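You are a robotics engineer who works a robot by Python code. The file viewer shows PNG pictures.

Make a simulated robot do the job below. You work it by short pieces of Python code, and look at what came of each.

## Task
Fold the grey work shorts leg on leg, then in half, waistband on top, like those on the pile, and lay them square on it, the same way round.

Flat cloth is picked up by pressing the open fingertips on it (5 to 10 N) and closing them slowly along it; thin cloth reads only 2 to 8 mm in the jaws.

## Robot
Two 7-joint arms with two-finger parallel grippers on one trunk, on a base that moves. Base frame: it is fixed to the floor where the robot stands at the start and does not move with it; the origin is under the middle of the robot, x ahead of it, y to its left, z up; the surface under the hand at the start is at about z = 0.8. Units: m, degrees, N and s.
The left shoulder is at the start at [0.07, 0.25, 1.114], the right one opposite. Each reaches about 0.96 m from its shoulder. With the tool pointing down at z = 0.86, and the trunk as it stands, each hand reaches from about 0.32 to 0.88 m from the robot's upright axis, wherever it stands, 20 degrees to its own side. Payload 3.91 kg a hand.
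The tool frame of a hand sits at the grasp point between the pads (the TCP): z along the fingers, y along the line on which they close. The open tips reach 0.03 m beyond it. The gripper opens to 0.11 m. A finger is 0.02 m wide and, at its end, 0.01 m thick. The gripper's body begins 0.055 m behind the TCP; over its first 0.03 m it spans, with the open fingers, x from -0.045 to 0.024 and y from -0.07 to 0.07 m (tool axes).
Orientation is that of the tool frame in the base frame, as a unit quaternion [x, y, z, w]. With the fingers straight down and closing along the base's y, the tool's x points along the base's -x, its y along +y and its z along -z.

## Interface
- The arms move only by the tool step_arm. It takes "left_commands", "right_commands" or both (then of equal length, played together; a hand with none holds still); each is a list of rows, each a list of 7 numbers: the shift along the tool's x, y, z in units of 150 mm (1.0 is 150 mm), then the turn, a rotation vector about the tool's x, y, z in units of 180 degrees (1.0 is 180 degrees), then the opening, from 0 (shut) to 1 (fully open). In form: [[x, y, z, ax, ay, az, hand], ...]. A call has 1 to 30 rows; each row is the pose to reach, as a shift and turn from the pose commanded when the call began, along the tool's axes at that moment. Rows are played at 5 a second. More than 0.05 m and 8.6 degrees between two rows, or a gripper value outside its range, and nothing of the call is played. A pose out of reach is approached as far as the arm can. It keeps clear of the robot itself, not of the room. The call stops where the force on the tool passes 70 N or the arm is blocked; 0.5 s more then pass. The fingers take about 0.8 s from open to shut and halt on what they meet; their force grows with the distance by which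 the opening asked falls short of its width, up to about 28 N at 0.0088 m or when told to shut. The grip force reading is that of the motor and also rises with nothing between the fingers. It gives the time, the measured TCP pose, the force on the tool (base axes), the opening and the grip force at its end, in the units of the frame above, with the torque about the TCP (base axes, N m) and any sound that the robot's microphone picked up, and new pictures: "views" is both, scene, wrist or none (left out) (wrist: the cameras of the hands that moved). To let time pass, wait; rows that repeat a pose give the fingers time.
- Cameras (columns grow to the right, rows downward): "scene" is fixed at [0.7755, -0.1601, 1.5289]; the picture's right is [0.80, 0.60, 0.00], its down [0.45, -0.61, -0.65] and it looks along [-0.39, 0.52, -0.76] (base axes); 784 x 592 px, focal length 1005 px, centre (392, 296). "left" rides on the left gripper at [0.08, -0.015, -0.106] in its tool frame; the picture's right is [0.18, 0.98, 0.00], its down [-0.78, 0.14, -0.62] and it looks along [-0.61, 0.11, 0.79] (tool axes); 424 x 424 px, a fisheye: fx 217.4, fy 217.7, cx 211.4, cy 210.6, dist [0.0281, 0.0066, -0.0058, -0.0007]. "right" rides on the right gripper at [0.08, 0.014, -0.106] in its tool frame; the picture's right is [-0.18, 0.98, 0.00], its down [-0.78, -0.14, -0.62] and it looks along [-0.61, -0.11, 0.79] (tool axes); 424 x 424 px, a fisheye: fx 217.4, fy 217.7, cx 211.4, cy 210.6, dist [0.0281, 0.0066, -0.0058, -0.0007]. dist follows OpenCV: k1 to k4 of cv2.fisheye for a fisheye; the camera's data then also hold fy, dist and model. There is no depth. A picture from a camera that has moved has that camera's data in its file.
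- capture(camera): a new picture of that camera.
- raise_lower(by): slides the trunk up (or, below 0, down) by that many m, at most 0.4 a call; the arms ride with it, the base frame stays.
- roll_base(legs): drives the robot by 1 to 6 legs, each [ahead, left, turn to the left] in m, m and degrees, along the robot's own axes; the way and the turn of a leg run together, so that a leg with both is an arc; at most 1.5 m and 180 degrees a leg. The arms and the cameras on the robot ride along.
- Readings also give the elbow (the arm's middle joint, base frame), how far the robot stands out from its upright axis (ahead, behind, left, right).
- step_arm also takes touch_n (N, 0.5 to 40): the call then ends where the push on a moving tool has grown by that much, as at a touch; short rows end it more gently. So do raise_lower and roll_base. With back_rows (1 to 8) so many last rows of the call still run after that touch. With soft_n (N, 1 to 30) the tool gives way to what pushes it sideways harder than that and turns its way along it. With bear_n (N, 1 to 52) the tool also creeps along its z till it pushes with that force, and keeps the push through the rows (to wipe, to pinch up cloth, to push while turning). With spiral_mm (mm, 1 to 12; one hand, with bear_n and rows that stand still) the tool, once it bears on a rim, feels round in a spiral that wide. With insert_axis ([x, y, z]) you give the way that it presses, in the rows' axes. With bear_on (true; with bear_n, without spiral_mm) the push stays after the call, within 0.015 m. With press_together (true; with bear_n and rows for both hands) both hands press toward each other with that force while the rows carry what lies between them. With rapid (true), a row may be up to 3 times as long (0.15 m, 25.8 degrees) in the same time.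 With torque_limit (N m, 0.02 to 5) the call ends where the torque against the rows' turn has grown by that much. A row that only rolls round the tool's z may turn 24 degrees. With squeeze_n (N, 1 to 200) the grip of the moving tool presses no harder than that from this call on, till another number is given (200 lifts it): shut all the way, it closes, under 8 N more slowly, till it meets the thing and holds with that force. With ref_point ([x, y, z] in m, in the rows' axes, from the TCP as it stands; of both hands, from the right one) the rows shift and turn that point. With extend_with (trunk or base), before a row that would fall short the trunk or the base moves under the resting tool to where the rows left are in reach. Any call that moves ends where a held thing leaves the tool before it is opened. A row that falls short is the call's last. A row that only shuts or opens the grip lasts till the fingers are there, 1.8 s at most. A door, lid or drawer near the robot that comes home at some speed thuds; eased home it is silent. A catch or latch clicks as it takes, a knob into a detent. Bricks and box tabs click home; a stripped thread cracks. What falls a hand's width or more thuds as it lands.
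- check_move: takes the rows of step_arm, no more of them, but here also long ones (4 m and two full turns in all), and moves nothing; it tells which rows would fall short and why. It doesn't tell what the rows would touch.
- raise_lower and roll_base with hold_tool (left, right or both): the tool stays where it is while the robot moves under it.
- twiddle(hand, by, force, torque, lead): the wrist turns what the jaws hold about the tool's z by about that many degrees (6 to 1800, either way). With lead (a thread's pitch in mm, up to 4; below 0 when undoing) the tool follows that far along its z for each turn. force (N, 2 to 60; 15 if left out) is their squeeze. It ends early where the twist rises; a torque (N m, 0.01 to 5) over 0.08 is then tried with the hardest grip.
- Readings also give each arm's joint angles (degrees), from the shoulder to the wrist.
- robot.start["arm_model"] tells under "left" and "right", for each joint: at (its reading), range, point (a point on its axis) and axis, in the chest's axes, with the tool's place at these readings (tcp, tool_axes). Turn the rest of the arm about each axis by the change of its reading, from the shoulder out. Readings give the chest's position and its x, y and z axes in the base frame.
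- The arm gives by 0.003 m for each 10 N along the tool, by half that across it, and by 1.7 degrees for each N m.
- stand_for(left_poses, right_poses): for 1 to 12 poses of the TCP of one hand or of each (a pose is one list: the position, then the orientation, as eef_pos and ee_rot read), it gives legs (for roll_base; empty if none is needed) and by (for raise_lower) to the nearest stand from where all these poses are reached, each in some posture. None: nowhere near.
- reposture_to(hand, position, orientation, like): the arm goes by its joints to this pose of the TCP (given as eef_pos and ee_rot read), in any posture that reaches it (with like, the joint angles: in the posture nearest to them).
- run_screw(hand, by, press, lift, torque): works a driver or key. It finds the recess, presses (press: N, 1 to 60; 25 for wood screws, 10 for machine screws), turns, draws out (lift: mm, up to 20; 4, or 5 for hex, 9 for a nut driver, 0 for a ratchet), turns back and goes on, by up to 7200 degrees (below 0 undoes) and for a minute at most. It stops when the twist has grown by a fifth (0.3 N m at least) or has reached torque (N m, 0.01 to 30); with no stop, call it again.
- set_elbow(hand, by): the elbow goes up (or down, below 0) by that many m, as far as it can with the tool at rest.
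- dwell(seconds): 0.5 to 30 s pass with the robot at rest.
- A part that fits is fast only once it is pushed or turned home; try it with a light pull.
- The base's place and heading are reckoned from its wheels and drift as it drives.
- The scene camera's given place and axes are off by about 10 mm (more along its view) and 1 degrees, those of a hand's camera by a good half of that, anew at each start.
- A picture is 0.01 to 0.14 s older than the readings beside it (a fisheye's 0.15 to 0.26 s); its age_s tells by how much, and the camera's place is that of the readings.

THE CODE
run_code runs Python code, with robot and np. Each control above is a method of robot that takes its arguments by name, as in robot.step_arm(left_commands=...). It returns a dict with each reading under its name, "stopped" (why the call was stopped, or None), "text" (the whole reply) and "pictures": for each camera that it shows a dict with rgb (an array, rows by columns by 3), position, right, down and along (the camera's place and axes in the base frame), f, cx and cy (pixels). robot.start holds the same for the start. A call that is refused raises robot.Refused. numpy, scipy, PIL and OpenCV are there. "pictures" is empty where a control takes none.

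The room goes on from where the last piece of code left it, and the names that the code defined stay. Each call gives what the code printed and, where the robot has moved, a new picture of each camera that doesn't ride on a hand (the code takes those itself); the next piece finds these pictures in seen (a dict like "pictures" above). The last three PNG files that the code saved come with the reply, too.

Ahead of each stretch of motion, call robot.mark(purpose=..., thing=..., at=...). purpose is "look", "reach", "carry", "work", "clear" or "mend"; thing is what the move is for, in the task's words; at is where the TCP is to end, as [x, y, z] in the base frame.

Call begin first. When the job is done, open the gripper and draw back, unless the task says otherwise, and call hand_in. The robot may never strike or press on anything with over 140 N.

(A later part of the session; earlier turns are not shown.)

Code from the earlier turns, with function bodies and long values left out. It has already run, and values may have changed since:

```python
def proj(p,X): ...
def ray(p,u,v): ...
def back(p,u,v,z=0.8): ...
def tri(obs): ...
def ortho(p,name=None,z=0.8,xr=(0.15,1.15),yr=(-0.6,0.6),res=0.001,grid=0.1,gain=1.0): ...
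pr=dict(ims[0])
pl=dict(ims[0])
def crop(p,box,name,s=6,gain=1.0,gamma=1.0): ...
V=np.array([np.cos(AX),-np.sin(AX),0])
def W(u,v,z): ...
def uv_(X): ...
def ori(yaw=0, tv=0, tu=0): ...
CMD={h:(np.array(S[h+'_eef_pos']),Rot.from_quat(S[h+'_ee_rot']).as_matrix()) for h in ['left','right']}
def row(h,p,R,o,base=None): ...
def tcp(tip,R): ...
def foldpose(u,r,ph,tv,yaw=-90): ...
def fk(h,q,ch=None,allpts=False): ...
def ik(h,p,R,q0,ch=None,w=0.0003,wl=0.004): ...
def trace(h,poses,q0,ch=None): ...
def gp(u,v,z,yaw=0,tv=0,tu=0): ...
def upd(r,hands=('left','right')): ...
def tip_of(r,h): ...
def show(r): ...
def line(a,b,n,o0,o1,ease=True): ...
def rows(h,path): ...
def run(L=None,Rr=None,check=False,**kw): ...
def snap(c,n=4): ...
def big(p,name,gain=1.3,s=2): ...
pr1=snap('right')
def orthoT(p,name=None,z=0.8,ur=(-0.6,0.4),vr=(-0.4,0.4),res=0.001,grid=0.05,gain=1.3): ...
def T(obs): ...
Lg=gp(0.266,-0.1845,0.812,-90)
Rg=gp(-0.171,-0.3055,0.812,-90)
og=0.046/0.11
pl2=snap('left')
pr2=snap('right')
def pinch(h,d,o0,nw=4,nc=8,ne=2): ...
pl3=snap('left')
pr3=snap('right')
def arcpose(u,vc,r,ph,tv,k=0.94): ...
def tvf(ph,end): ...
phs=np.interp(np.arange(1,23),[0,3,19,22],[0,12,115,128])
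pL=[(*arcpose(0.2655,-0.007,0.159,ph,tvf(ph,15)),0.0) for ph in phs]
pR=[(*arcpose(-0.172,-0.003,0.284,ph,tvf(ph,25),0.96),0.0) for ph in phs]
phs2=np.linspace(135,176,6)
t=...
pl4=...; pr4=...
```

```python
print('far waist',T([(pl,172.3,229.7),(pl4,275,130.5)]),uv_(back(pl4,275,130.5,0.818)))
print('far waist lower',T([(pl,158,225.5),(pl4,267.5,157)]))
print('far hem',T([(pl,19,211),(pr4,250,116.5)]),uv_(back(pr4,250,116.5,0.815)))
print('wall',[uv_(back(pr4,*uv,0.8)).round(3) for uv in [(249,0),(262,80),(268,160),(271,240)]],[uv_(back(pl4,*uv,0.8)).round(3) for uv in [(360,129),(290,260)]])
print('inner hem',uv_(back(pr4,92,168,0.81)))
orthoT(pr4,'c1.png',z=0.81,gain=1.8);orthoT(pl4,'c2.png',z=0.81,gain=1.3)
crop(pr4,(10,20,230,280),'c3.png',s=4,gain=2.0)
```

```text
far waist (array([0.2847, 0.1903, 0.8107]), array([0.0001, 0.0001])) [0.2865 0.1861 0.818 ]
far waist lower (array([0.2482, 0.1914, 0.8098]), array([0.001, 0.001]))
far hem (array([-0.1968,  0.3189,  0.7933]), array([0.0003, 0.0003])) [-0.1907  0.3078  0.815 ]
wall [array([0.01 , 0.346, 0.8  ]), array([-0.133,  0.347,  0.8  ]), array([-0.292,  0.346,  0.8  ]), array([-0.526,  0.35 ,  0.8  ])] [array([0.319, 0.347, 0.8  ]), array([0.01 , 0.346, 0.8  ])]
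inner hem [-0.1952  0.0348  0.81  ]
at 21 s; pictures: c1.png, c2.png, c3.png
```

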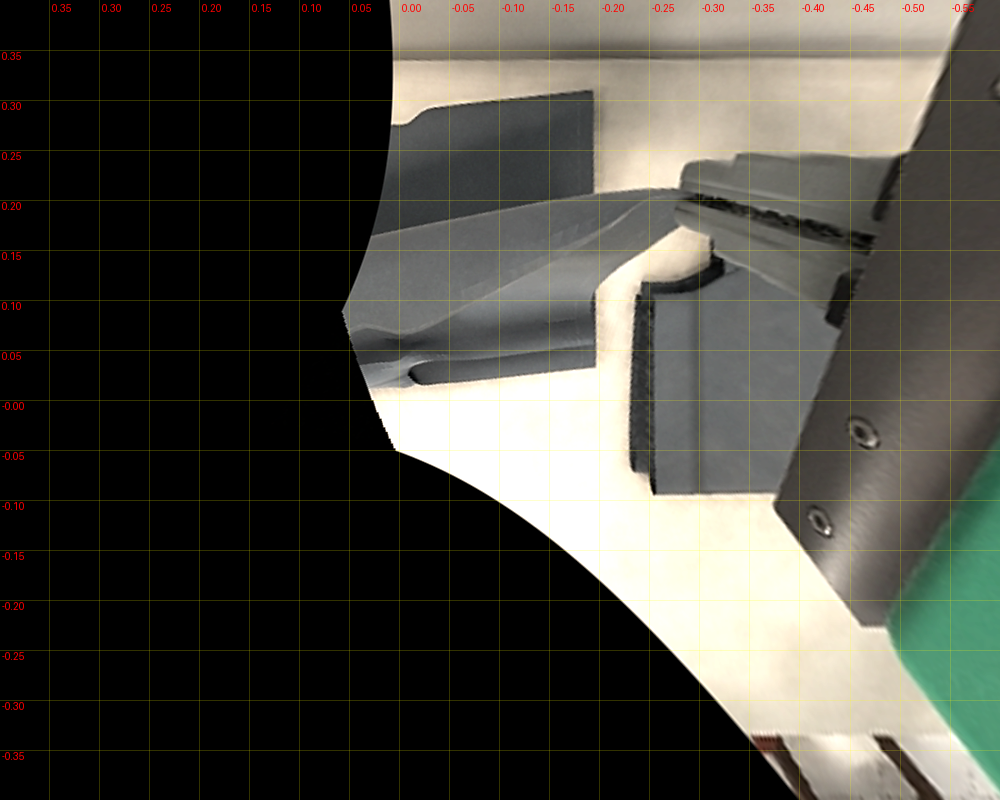

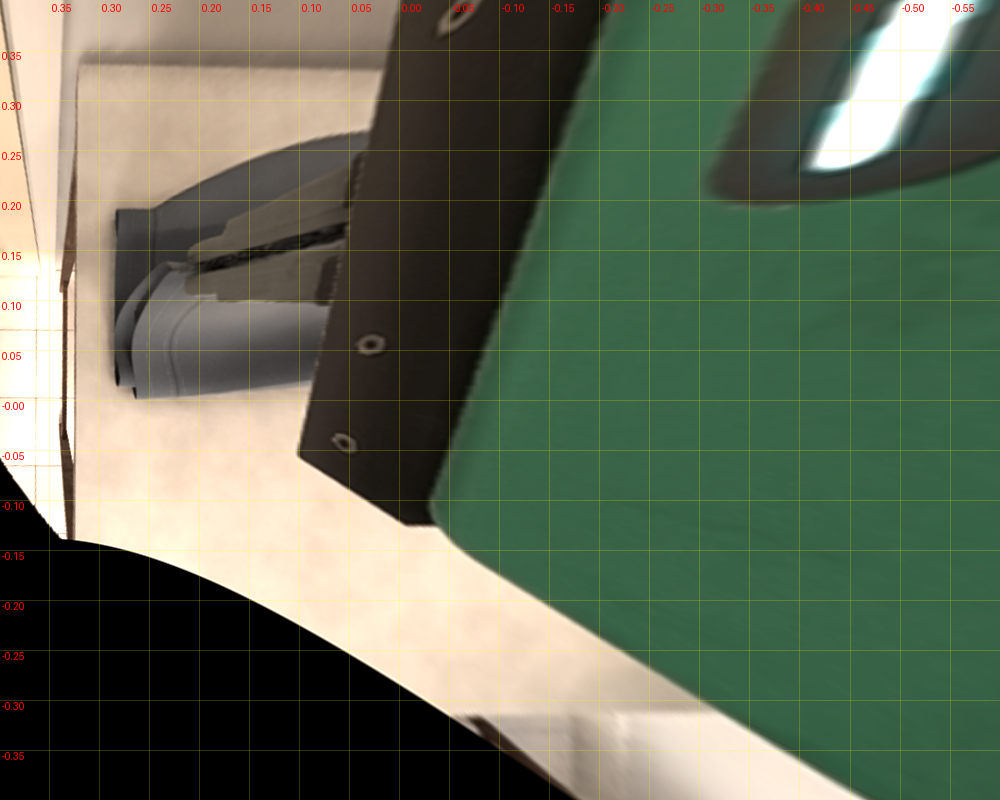

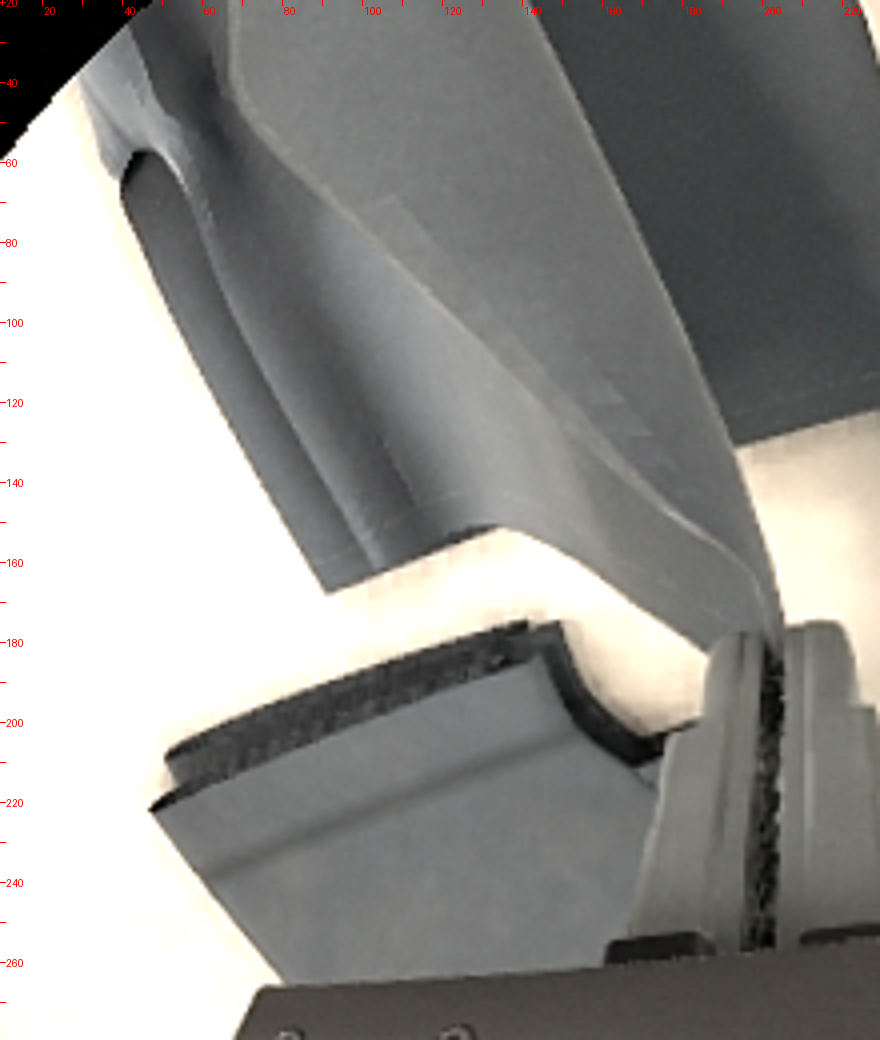

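```python
def via(pts,n,o,ease=True):
    # pts: list of (u,v,z,yaw,tv,tu) tip poses; smooth spline by chord length
    from scipy.interpolate import PchipInterpolator,CubicSpline
    A=np.array(pts,float);d=np.r_[0,np.cumsum(np.linalg.norm(np.diff(A[:,:3],axis=0),axis=1)+1e-3)]
    f=PchipInterpolator(np.linspace(0,1,len(A)),A)
    s=np.arange(1,n+1)/n
    if ease: s=0.5*s+0.5*(3*s*s-2*s**3)
    o=np.broadcast_to(o,(n,))
    return [(*gp(*f(x)),oo) for x,oo in zip(s,o)]
pL=via([(0.2655,0.091,0.920,-90,11.6,0),(0.2655,0.123,0.890,-90,14,0),(0.2655,0.147,0.857,-90,15,0),(0.2655,0.160,0.826,-90,15,0)],12,0.0)
pR=via([(-0.172,0.172,1.017,-90,19.3,0),(-0.172,0.226,0.960,-90,22,0),(-0.172,0.265,0.893,-90,25,0),(-0.172,0.284,0.826,-90,25,0)],12,0.0)
t=run(pL,pR,check=True)
if 'every row' in t:
    r=run(pL,pR)
    pl5=snap('left');pr5=snap('right');ps5=snap('scene')
    big(pl5,'l.png',1.6);big(pr5,'r.png',1.8)
```

```text
every row is in reach
t 24.2 stopped None
left tip uvz [0.2654 0.1616 0.8207] F [0.0, -0.3, 0.1] open 0.0043 grip 28.1 q [75.4, 36.4, -71.2, 54.5, 72.9, -76.6, -83.9]
right tip uvz [-0.1738  0.2856  0.8242] F [0.3, 1.3, -0.3] open 0.0024 grip 27.0 q [86.7, 6.0, -100.0, 45.2, -105.7, 64.6, -34.7]
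  | robot x, y, heading: [0.0016, 0.0015, 0.2]
  | chest position: [0.0058, 0.0015, 1.1139]
at 24 s; pictures: scene, l.png, r.png
```

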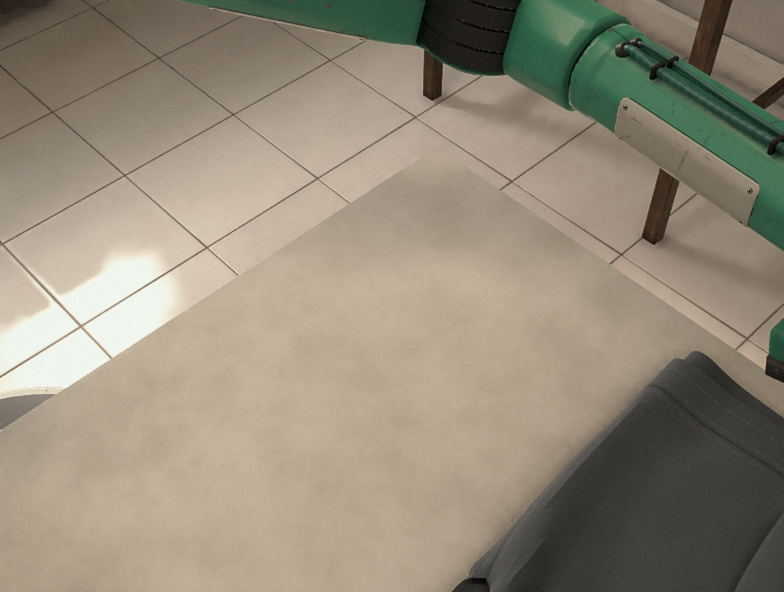

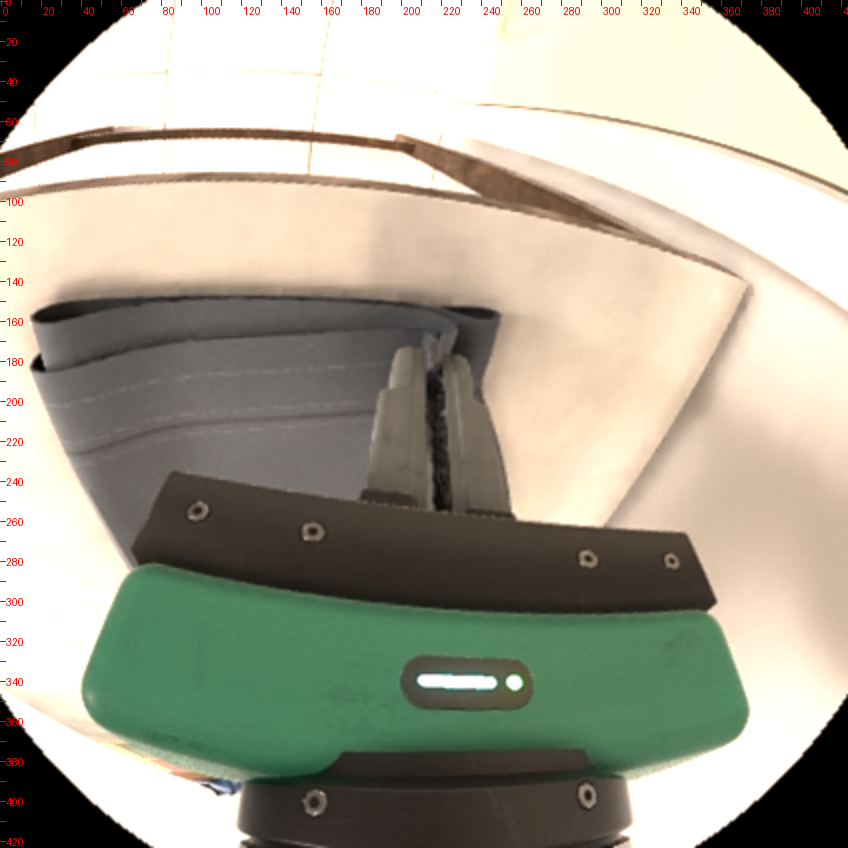

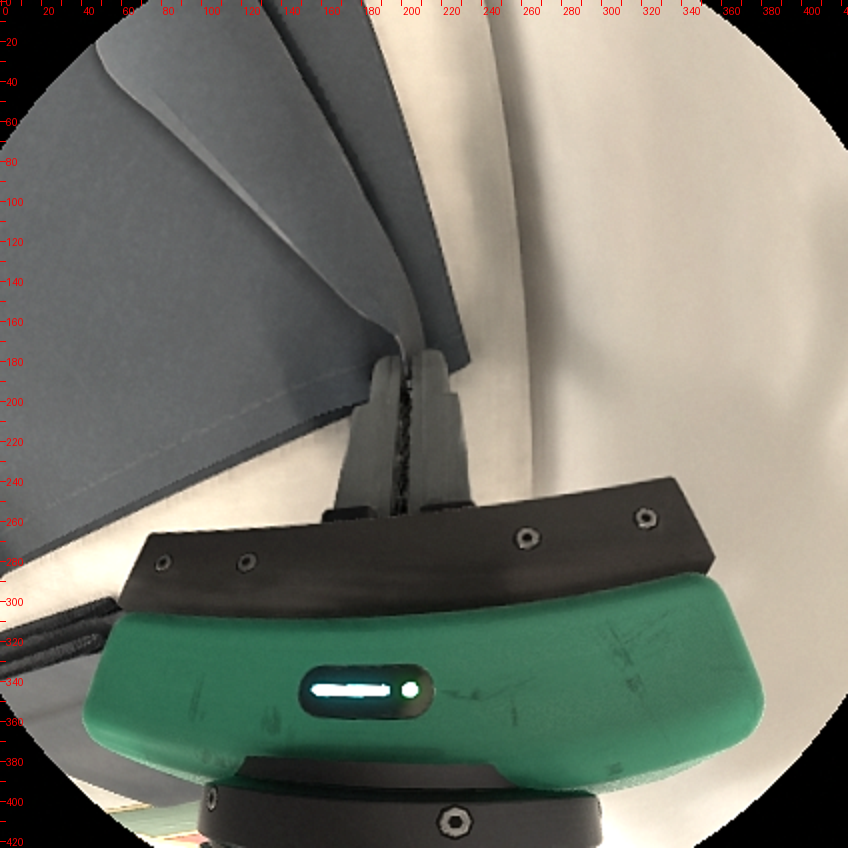

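```python
orthoT(pr5,'c1.png',z=0.82,ur=(-0.3,0.2),vr=(-0.05,0.37),res=0.0005,gain=2.0)
orthoT(ps5,'c2.png',z=0.82,ur=(-0.1,0.35),vr=(-0.1,0.3),res=0.0005,gain=2.2)
crop(pr5,(0,0,260,220),'c3.png',s=4,gain=2.2)
```

```text
at 24 s; pictures: c1.png, c2.png, c3.png
```

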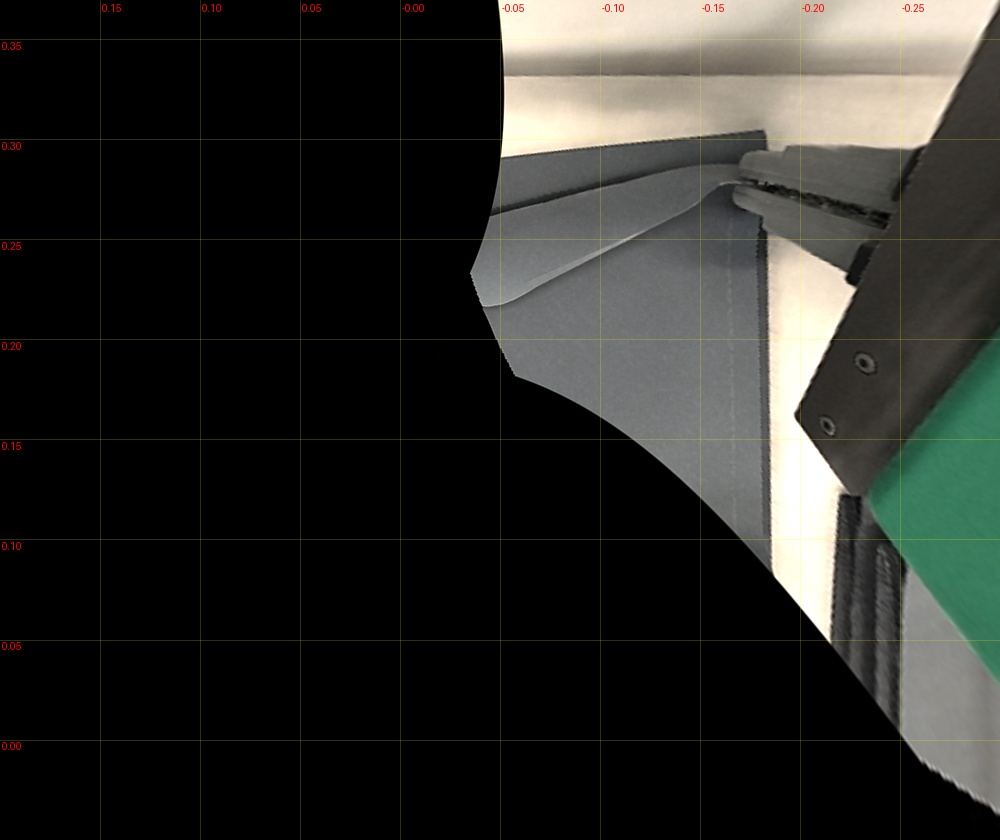

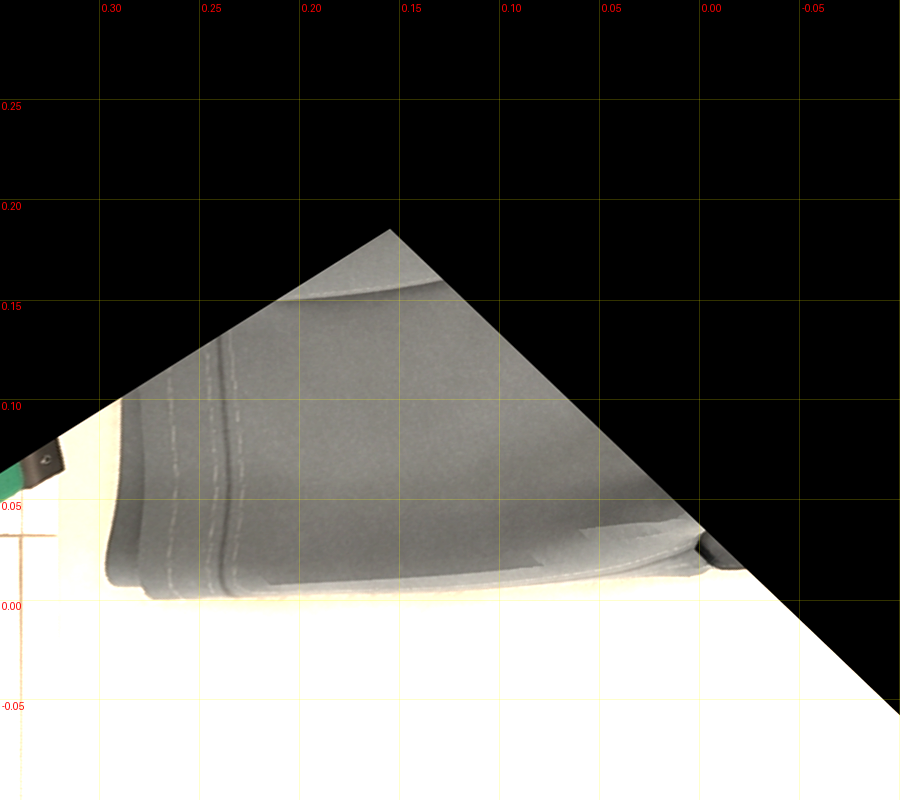

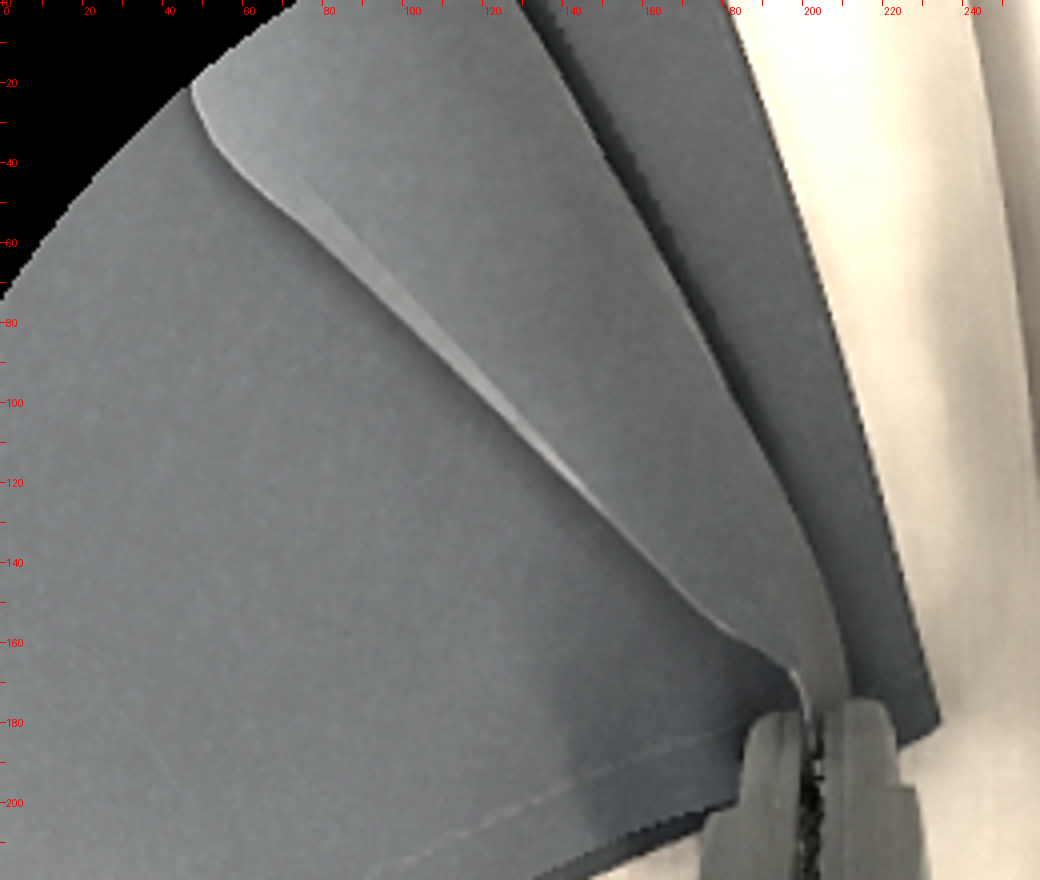

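```python
o3=0.03/0.11
pL=via([(0.2655,0.161,0.823,-90,15,0),(0.2655,0.174,0.827,-90,15,0),(0.2655,0.192,0.845,-90,15,0)],6,[0.1,0.2,o3,o3,o3,o3],False)
pR=via([(-0.173,0.285,0.825,-90,25,0),(-0.173,0.297,0.830,-90,25,0),(-0.173,0.308,0.850,-90,25,0)],6,[0.1,0.2,o3,o3,o3,o3],False)
oo=np.linspace(o3,0.85,18)
pL+=via([(0.2655,0.192,0.845,-90,15,0),(0.25,0.195,0.905,-78,16,0),(0.18,0.205,0.95,-52,18,0),(0.10,0.22,0.965,-24,20,0),(0.06,0.23,0.96,0,20,0)],18,oo,False)
pR+=via([(-0.173,0.308,0.850,-90,25,0),(-0.17,0.275,0.915,-82,24,0),(-0.14,0.17,0.96,-55,20,0),(-0.06,0.06,0.97,-26,14,0),(0.01,0.01,0.96,0,10,0)],18,oo,False)
t=run(pL,pR,check=True)
if 'every row' in t:
    robot.mark(purpose='clear',thing='grey work shorts: let go of the folded leg',at=pL[5][0].tolist())
    r=run(pL[:9],pR[:9])
    pl6=snap('left');pr6=snap('right');ps6=snap('scene')
    big(pl6,'l.png',1.6);big(pr6,'r.png',1.8)
```

```text
every row is in reach
t 26.4 stopped None
left tip uvz [0.2583 0.1957 0.8816] F [-0.4, 0.1, -0.3] open 0.0373 grip 0.0 q [81.1, 30.6, -69.3, 45.3, 72.2, -80.6, -80.6]
right tip uvz [-0.1731  0.2926  0.8944] F [0.4, 0.9, -0.6] open 0.0373 grip 0.0 q [91.7, 5.7, -97.9, 44.0, -102.7, 69.7, -41.9]
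  | robot x, y, heading: [0.0016, 0.0015, 0.2]
  | chest position: [0.0058, 0.0015, 1.1138]
at 26 s; pictures: scene, l.png, r.png
```

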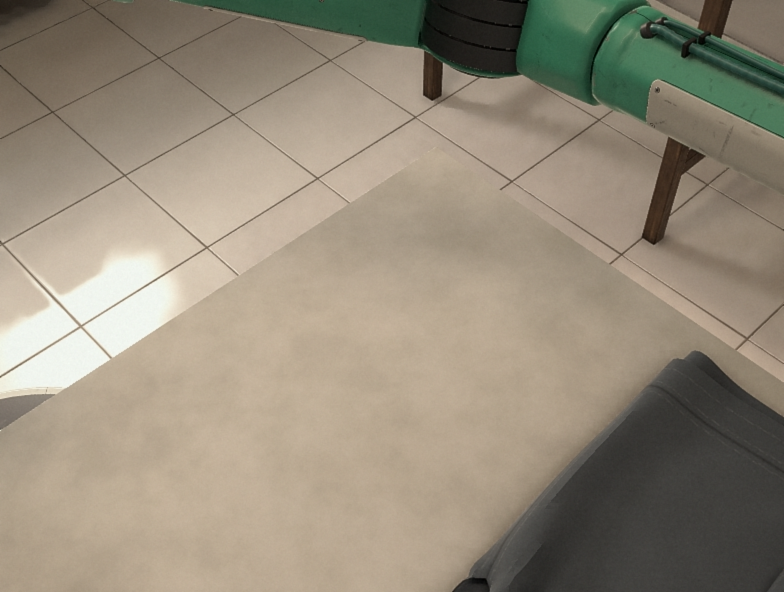

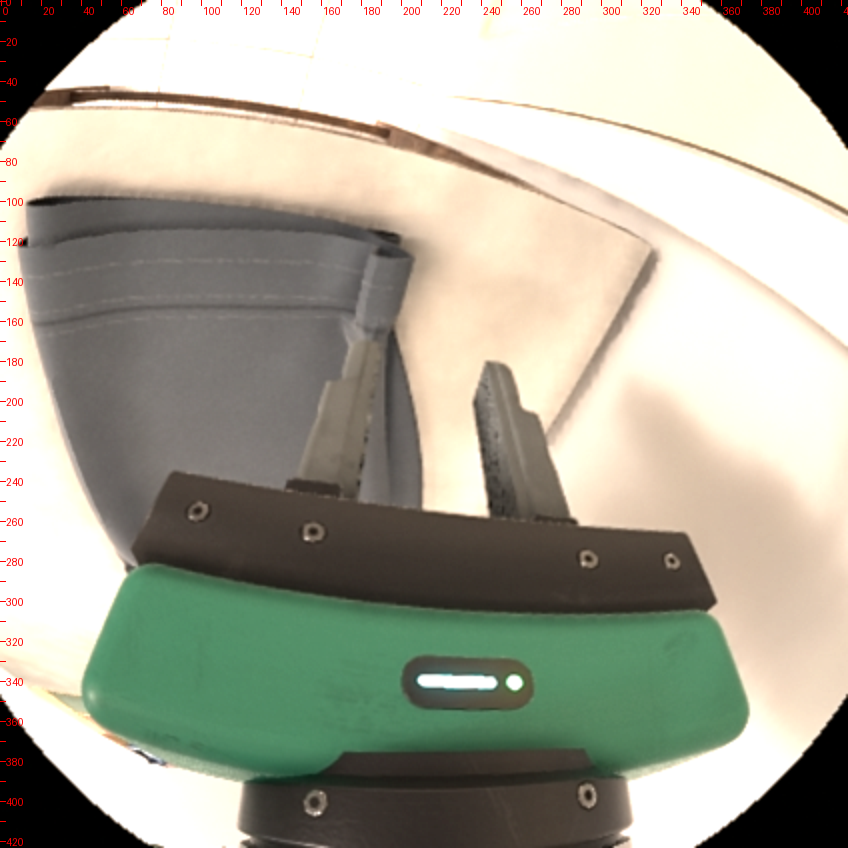

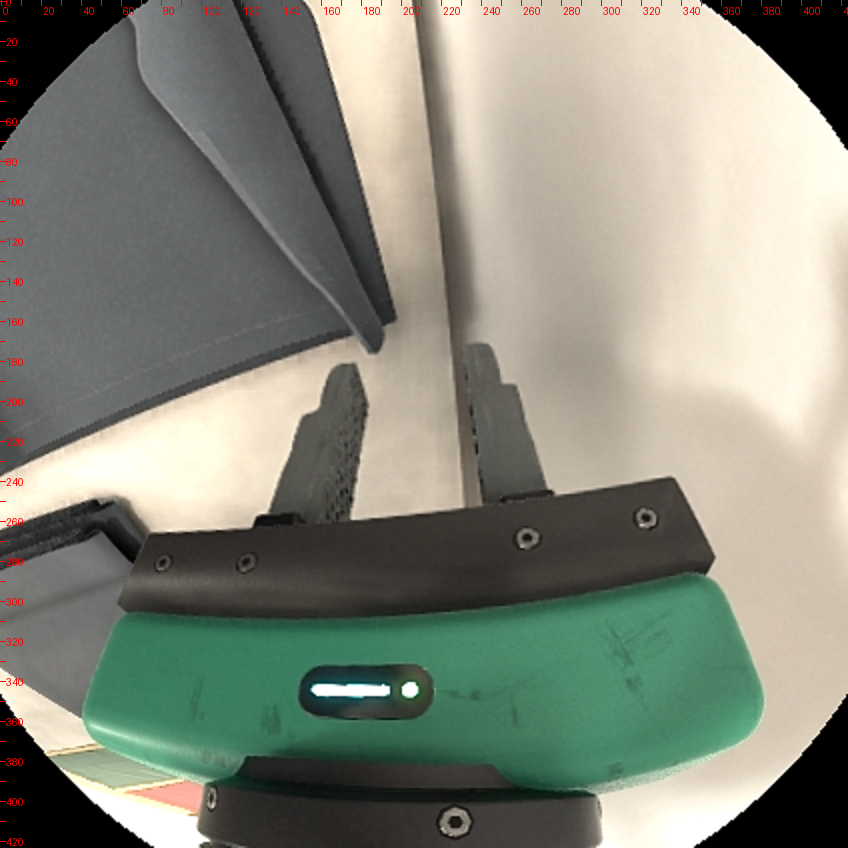

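```python
print('flap notch',T([(pr5,47.5,22),(pr6,71,37)]))
print('flap hem corner',uv_(back(pr6,188,176,0.84)), 'lower hem corner',T([(pr4,250,116.5),(pr6,198,159)]),T([(pr5,234.5,180),(pr6,198,159)]))
cl=(0.2583,0.1957,0.8816,-83,15.6,0);cr=(-0.1731,0.2926,0.8944,-86,24.3,0)
oo=np.linspace(0.34,0.85,15)
pL=via([cl,(0.22,0.185,0.935,-58,17,0),(0.14,0.165,0.965,-28,19,0),(0.08,0.14,0.96,0,20,0)],15,oo)
pR=via([cr,(-0.17,0.245,0.94,-66,22,0),(-0.165,0.15,0.97,-33,18,0),(-0.15,0.07,0.97,0,12,0)],15,oo)
t=run(pL,pR,check=True)
if 'every row' in t:
    robot.mark(purpose='reach',thing='grey work shorts, half line',at=pL[-1][0].tolist())
    r=run(pL,pR)
    pl7=snap('left');pr7=snap('right');ps7=snap('scene')
    big(pl7,'l.png',1.6);big(pr7,'r.png',1.6)
```

```text
flap notch (array([-0.0465,  0.2198,  0.8319]), array([0.0007, 0.0007]))
flap hem corner [-0.1912  0.289   0.84  ] lower hem corner (array([-0.1941,  0.3136,  0.8033]), array([0.0001, 0.0001])) (array([-0.1971,  0.3162,  0.796 ]), array([0.0005, 0.0005]))
every row is in reach
Traceback (most recent call last):
  File "code17", line 11, in <module>
    r=run(pL,pR)
  File "code8", line 30, in run
    r=robot.step_arm(**a,**kw);show(r)
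Refused: row 8 steps farther than a row can; nothing moved
at 26 s; pictures: scene
```

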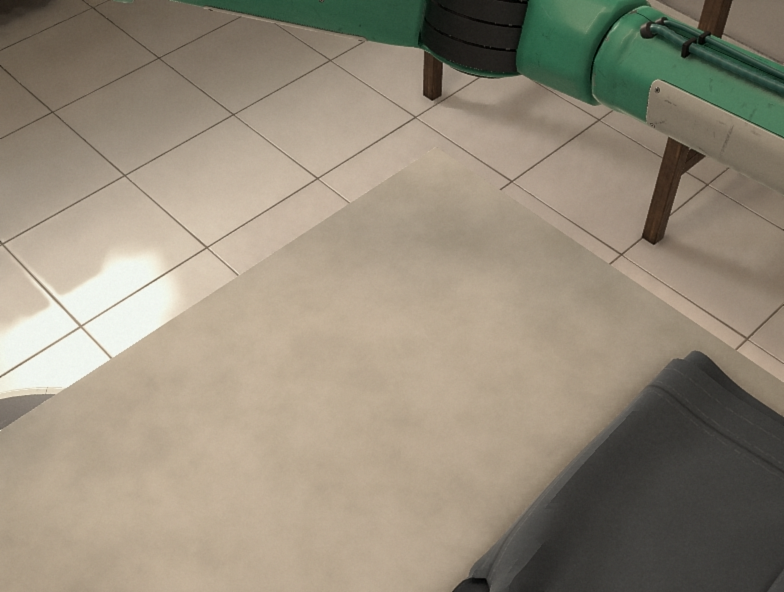

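```python
oo=np.linspace(0.34,0.85,17)
pL=via([cl,(0.22,0.185,0.935,-58,17,0),(0.14,0.165,0.965,-28,19,0),(0.08,0.14,0.96,0,20,0)],17,oo)
pR=via([cr,(-0.17,0.245,0.94,-63,22,0),(-0.165,0.15,0.97,-32,18,0),(-0.15,0.07,0.97,0,12,0)],17,oo)
robot.mark(purpose='reach',thing='grey work shorts, half line',at=pL[-1][0].tolist())
r=run(pL,pR)
pl7=snap('left');pr7=snap('right');ps7=snap('scene')
big(pl7,'l.png',1.6);big(pr7,'r.png',1.6)
```

```text
t 30.2 stopped None
left tip uvz [0.0798 0.1421 0.9548] F [-0.5, -0.1, 0.2] open 0.0932 grip 0.1 q [78.7, 31.3, -63.4, 79.4, 64.9, -91.5, 31.9]
right tip uvz [-0.1519  0.0714  0.9678] F [0.5, 0.5, -0.4] open 0.0932 grip 0.0 q [102.4, 16.7, -96.7, 86.4, -90.2, 85.0, -100.7]
  | robot x, y, heading: [0.0016, 0.0015, 0.2]
  | chest position: [0.0054, 0.0007, 1.1148]
at 30 s; pictures: scene, l.png, r.png
```

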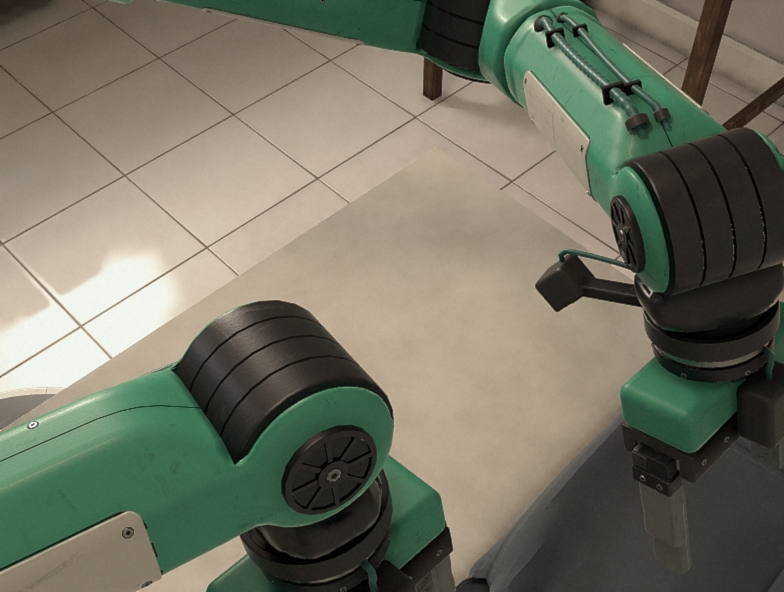

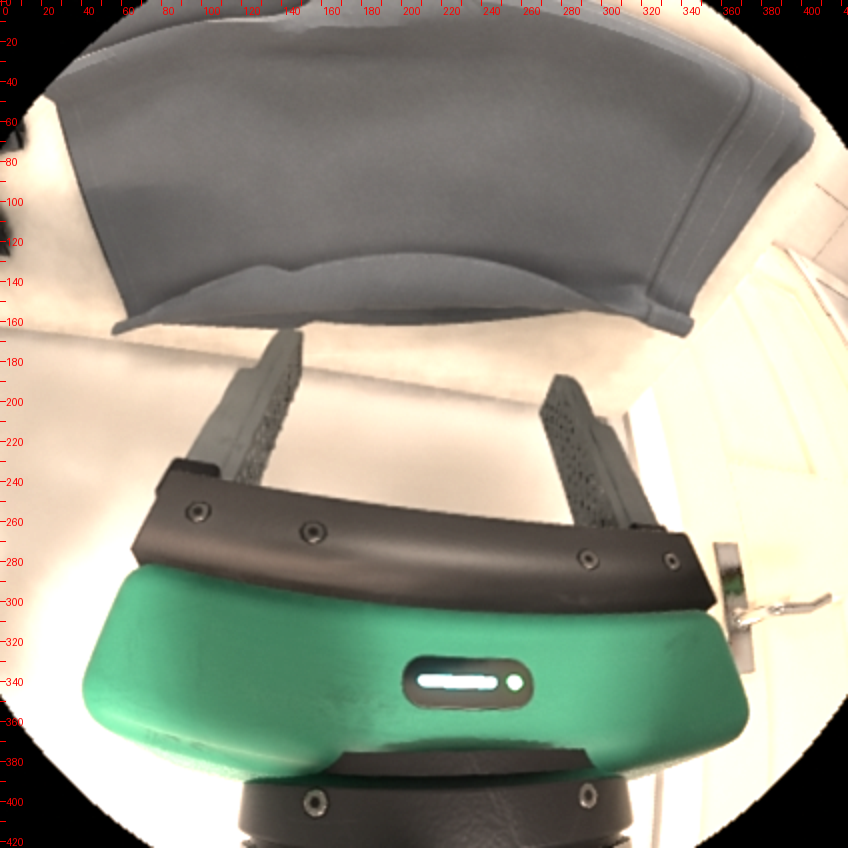

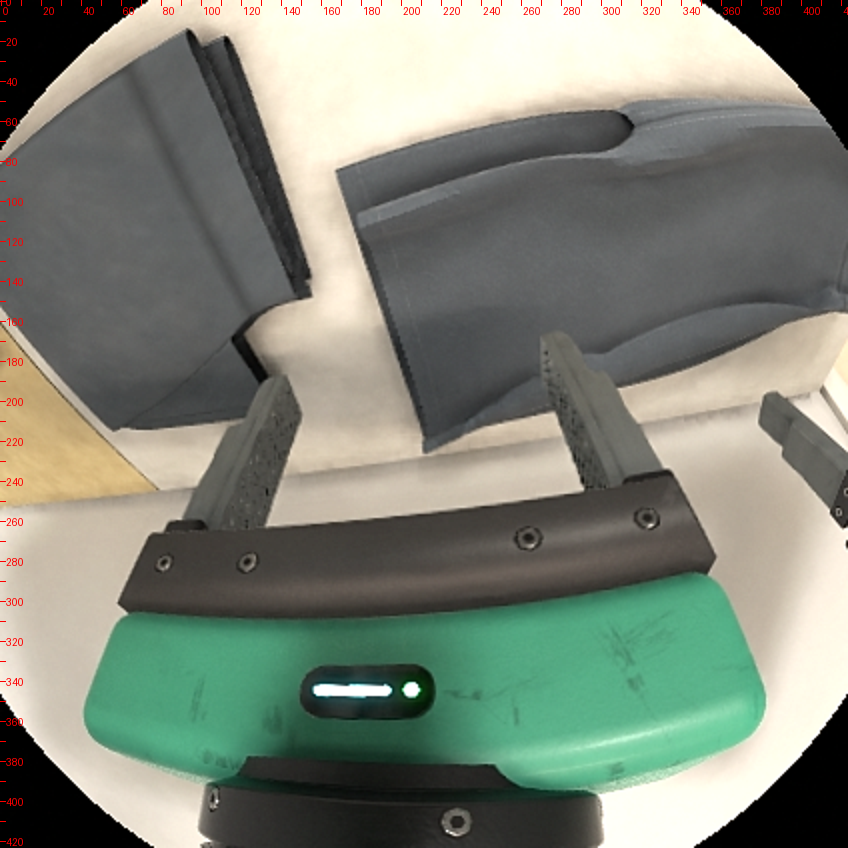

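```python
orthoT(pl7,'c1.png',z=0.82,ur=(-0.25,0.35),vr=(-0.05,0.37),res=0.0005,gain=1.9)
orthoT(pr7,'c2.png',z=0.82,ur=(-0.6,0.3),vr=(-0.15,0.37),res=0.00075,gain=1.9)
crop(pr7,(0,0,220,240),'c3.png',s=5,gain=2.0)
print('flap notch',T([(pr5,47.5,22),(pr6,71,37),(pl7,133,131.5)]))
print('flap hem',T([(pr6,188,176),(pl7,57,165),(pr7,212,225.5)]))
print('pile near-left top',T([(pr,192.5,116.5),(pr4,47,221.5),(pr7,94.5,14.5)]))
print('pile far-left top',T([(pr,197,213),(pr4,144,183.5),(pr7,148,147.5)]))
print('pile near-right',T([(pr,53.5,137),(pr1,361,297)]))
print('pile bottom near-left',T([(pr,202,121),(pr4,51,207),(pr7,114,18),(pr1,388,178)]))
print('pile far-right',[uv_(back(pr7,56,214,z)).round(3) for z in (0.83,0.84,0.85)])
```

```text
flap notch (array([-0.0358,  0.2183,  0.8083]), array([0.0037, 0.0046, 0.0073]))
flap hem (array([-0.1858,  0.2923,  0.8359]), array([0.0073, 0.0083, 0.0039]))
pile near-left top (array([-0.2453, -0.0781,  0.8284]), array([0.0019, 0.0025, 0.0029]))
pile far-left top (array([-0.2442,  0.108 ,  0.8306]), array([0.0021, 0.0012, 0.0019]))
pile near-right (array([-0.484 , -0.0649,  0.846 ]), array([0.0121, 0.0121]))
pile bottom near-left (array([-0.2337, -0.0681,  0.8028]), array([0.003 , 0.004 , 0.0034, 0.0037]))
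pile far-right [array([-0.499,  0.201,  0.83 ]), array([-0.485,  0.192,  0.84 ]), array([-0.471,  0.182,  0.85 ])]
at 30 s; pictures: c1.png, c2.png, c3.png
```

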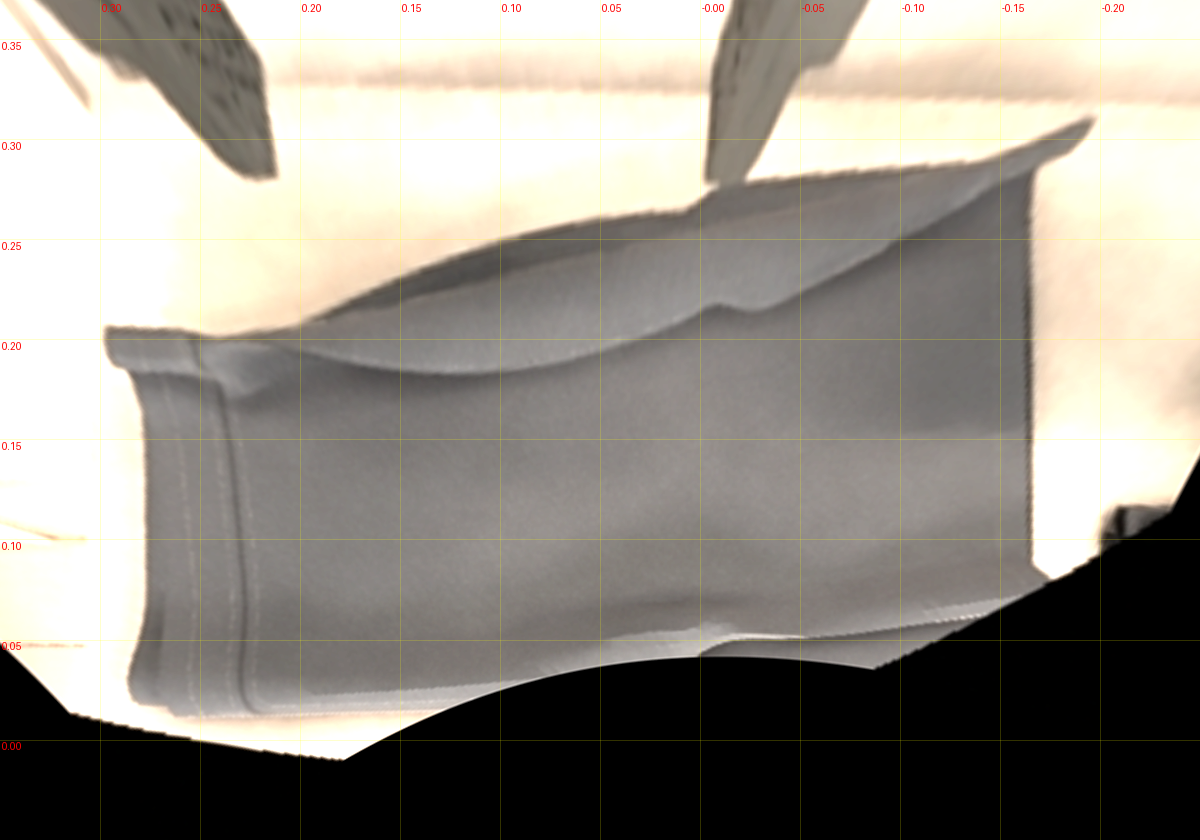

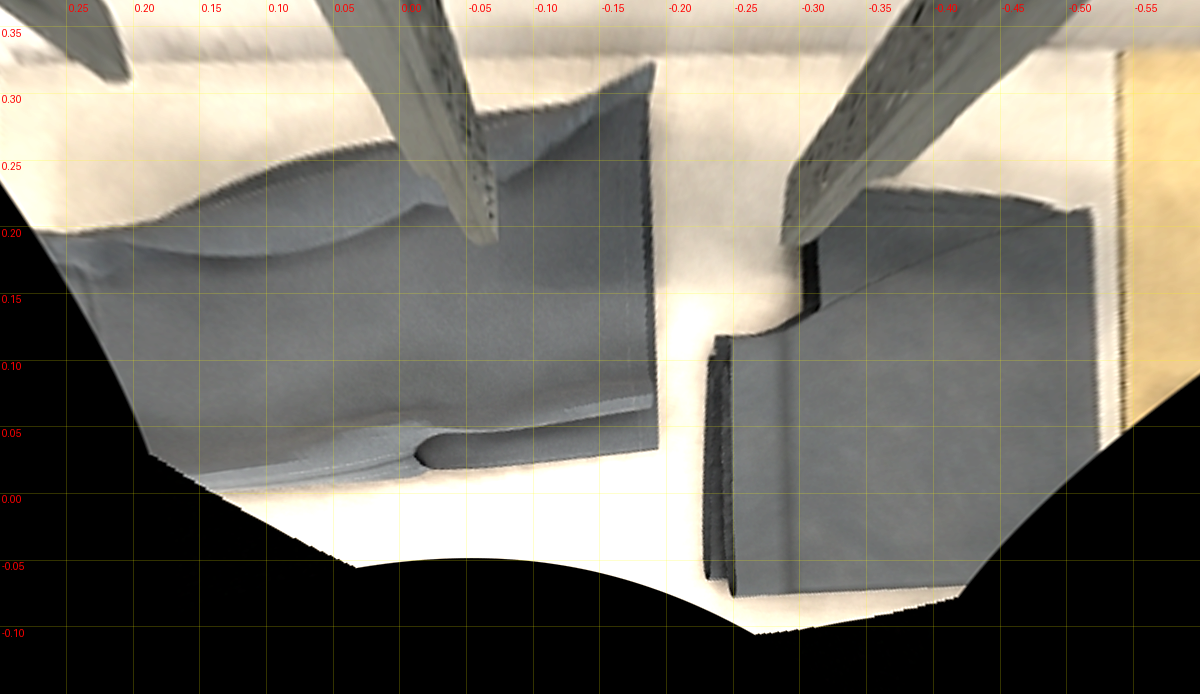

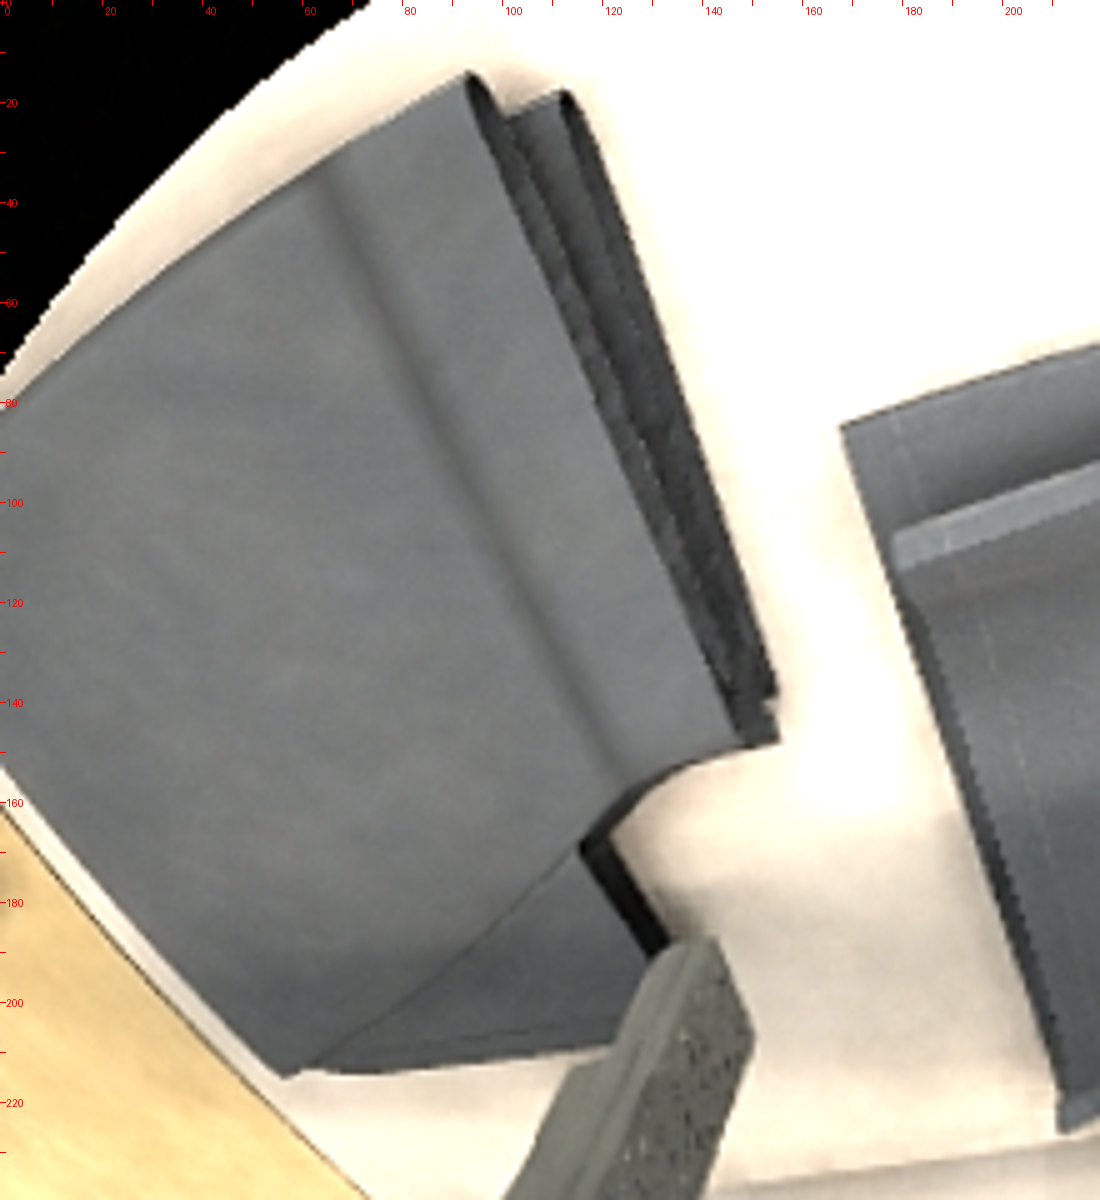

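```python
oL=0.85;oR=0.85
pL=via([(0.08,0.14,0.96,0,20,0),(0.07,0.135,0.88,0,20,0),(0.065,0.145,0.818,0,20,0)],9,oL)
pR=via([(-0.15,0.07,0.97,0,12,0),(-0.12,0.087,0.89,0,11,0),(-0.108,0.092,0.816,0,10,0)],9,oR)
sw=via([(0.065,0.145,0.818,0,20,0),(0.065,0.17,0.812,0,20,0),(0.065,0.205,0.814,0,22,0),(0.065,0.24,0.824,0,24,0),(0.065,0.275,0.833,0,26,0)],12,oL)
t=run(pL+sw,pR+[pR[-1]]*12,check=True)
if 'every row' in t:
    robot.mark(purpose='mend',thing='grey work shorts: turned-back side seam',at=pL[-1][0].tolist())
    r=run(pL,pR)
    r=run(Rr=[pR[-1]]*6,bear_n=3,bear_on=True)
    pl8=snap('left');pr8=snap('right');ps8=snap('scene')
    big(pl8,'l.png',1.6);big(pr8,'r.png',1.6)
```

```text
every row is in reach
t 32.5 stopped None
left tip uvz [0.0647 0.1461 0.8124] F [-0.3, -0.1, -0.3] open 0.0932 grip 0.0 q [68.3, 29.9, -67.6, 77.4, 58.2, -79.6, 33.0]
right tip uvz [-0.1093  0.093   0.814 ] F [0.3, 0.3, -0.2] open 0.0932 grip 0.1 q [89.6, 8.7, -102.1, 73.7, -96.9, 75.5, -103.0]
  | robot x, y, heading: [0.0016, 0.0015, 0.2]
  | chest position: [0.0054, 0.0009, 1.1148]
t 34.0 stopped None
left tip uvz [0.065  0.146  0.8128] F [-0.2, 0.1, -0.5] open 0.0932 grip 0.0 q [68.3, 29.9, -67.6, 77.4, 58.2, -79.6, 33.0]
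right tip uvz [-0.1093  0.0942  0.8078] F [-0.8, 0.3, 2.7] open 0.0932 grip 0.0 q [89.1, 8.5, -102.3, 73.2, -97.2, 75.0, -103.2]
  | robot x, y, heading: [0.0016, 0.0015, 0.2]
  | chest position: [0.0051, 0.0009, 1.1148]
at 34 s; pictures: scene, l.png, r.png
```

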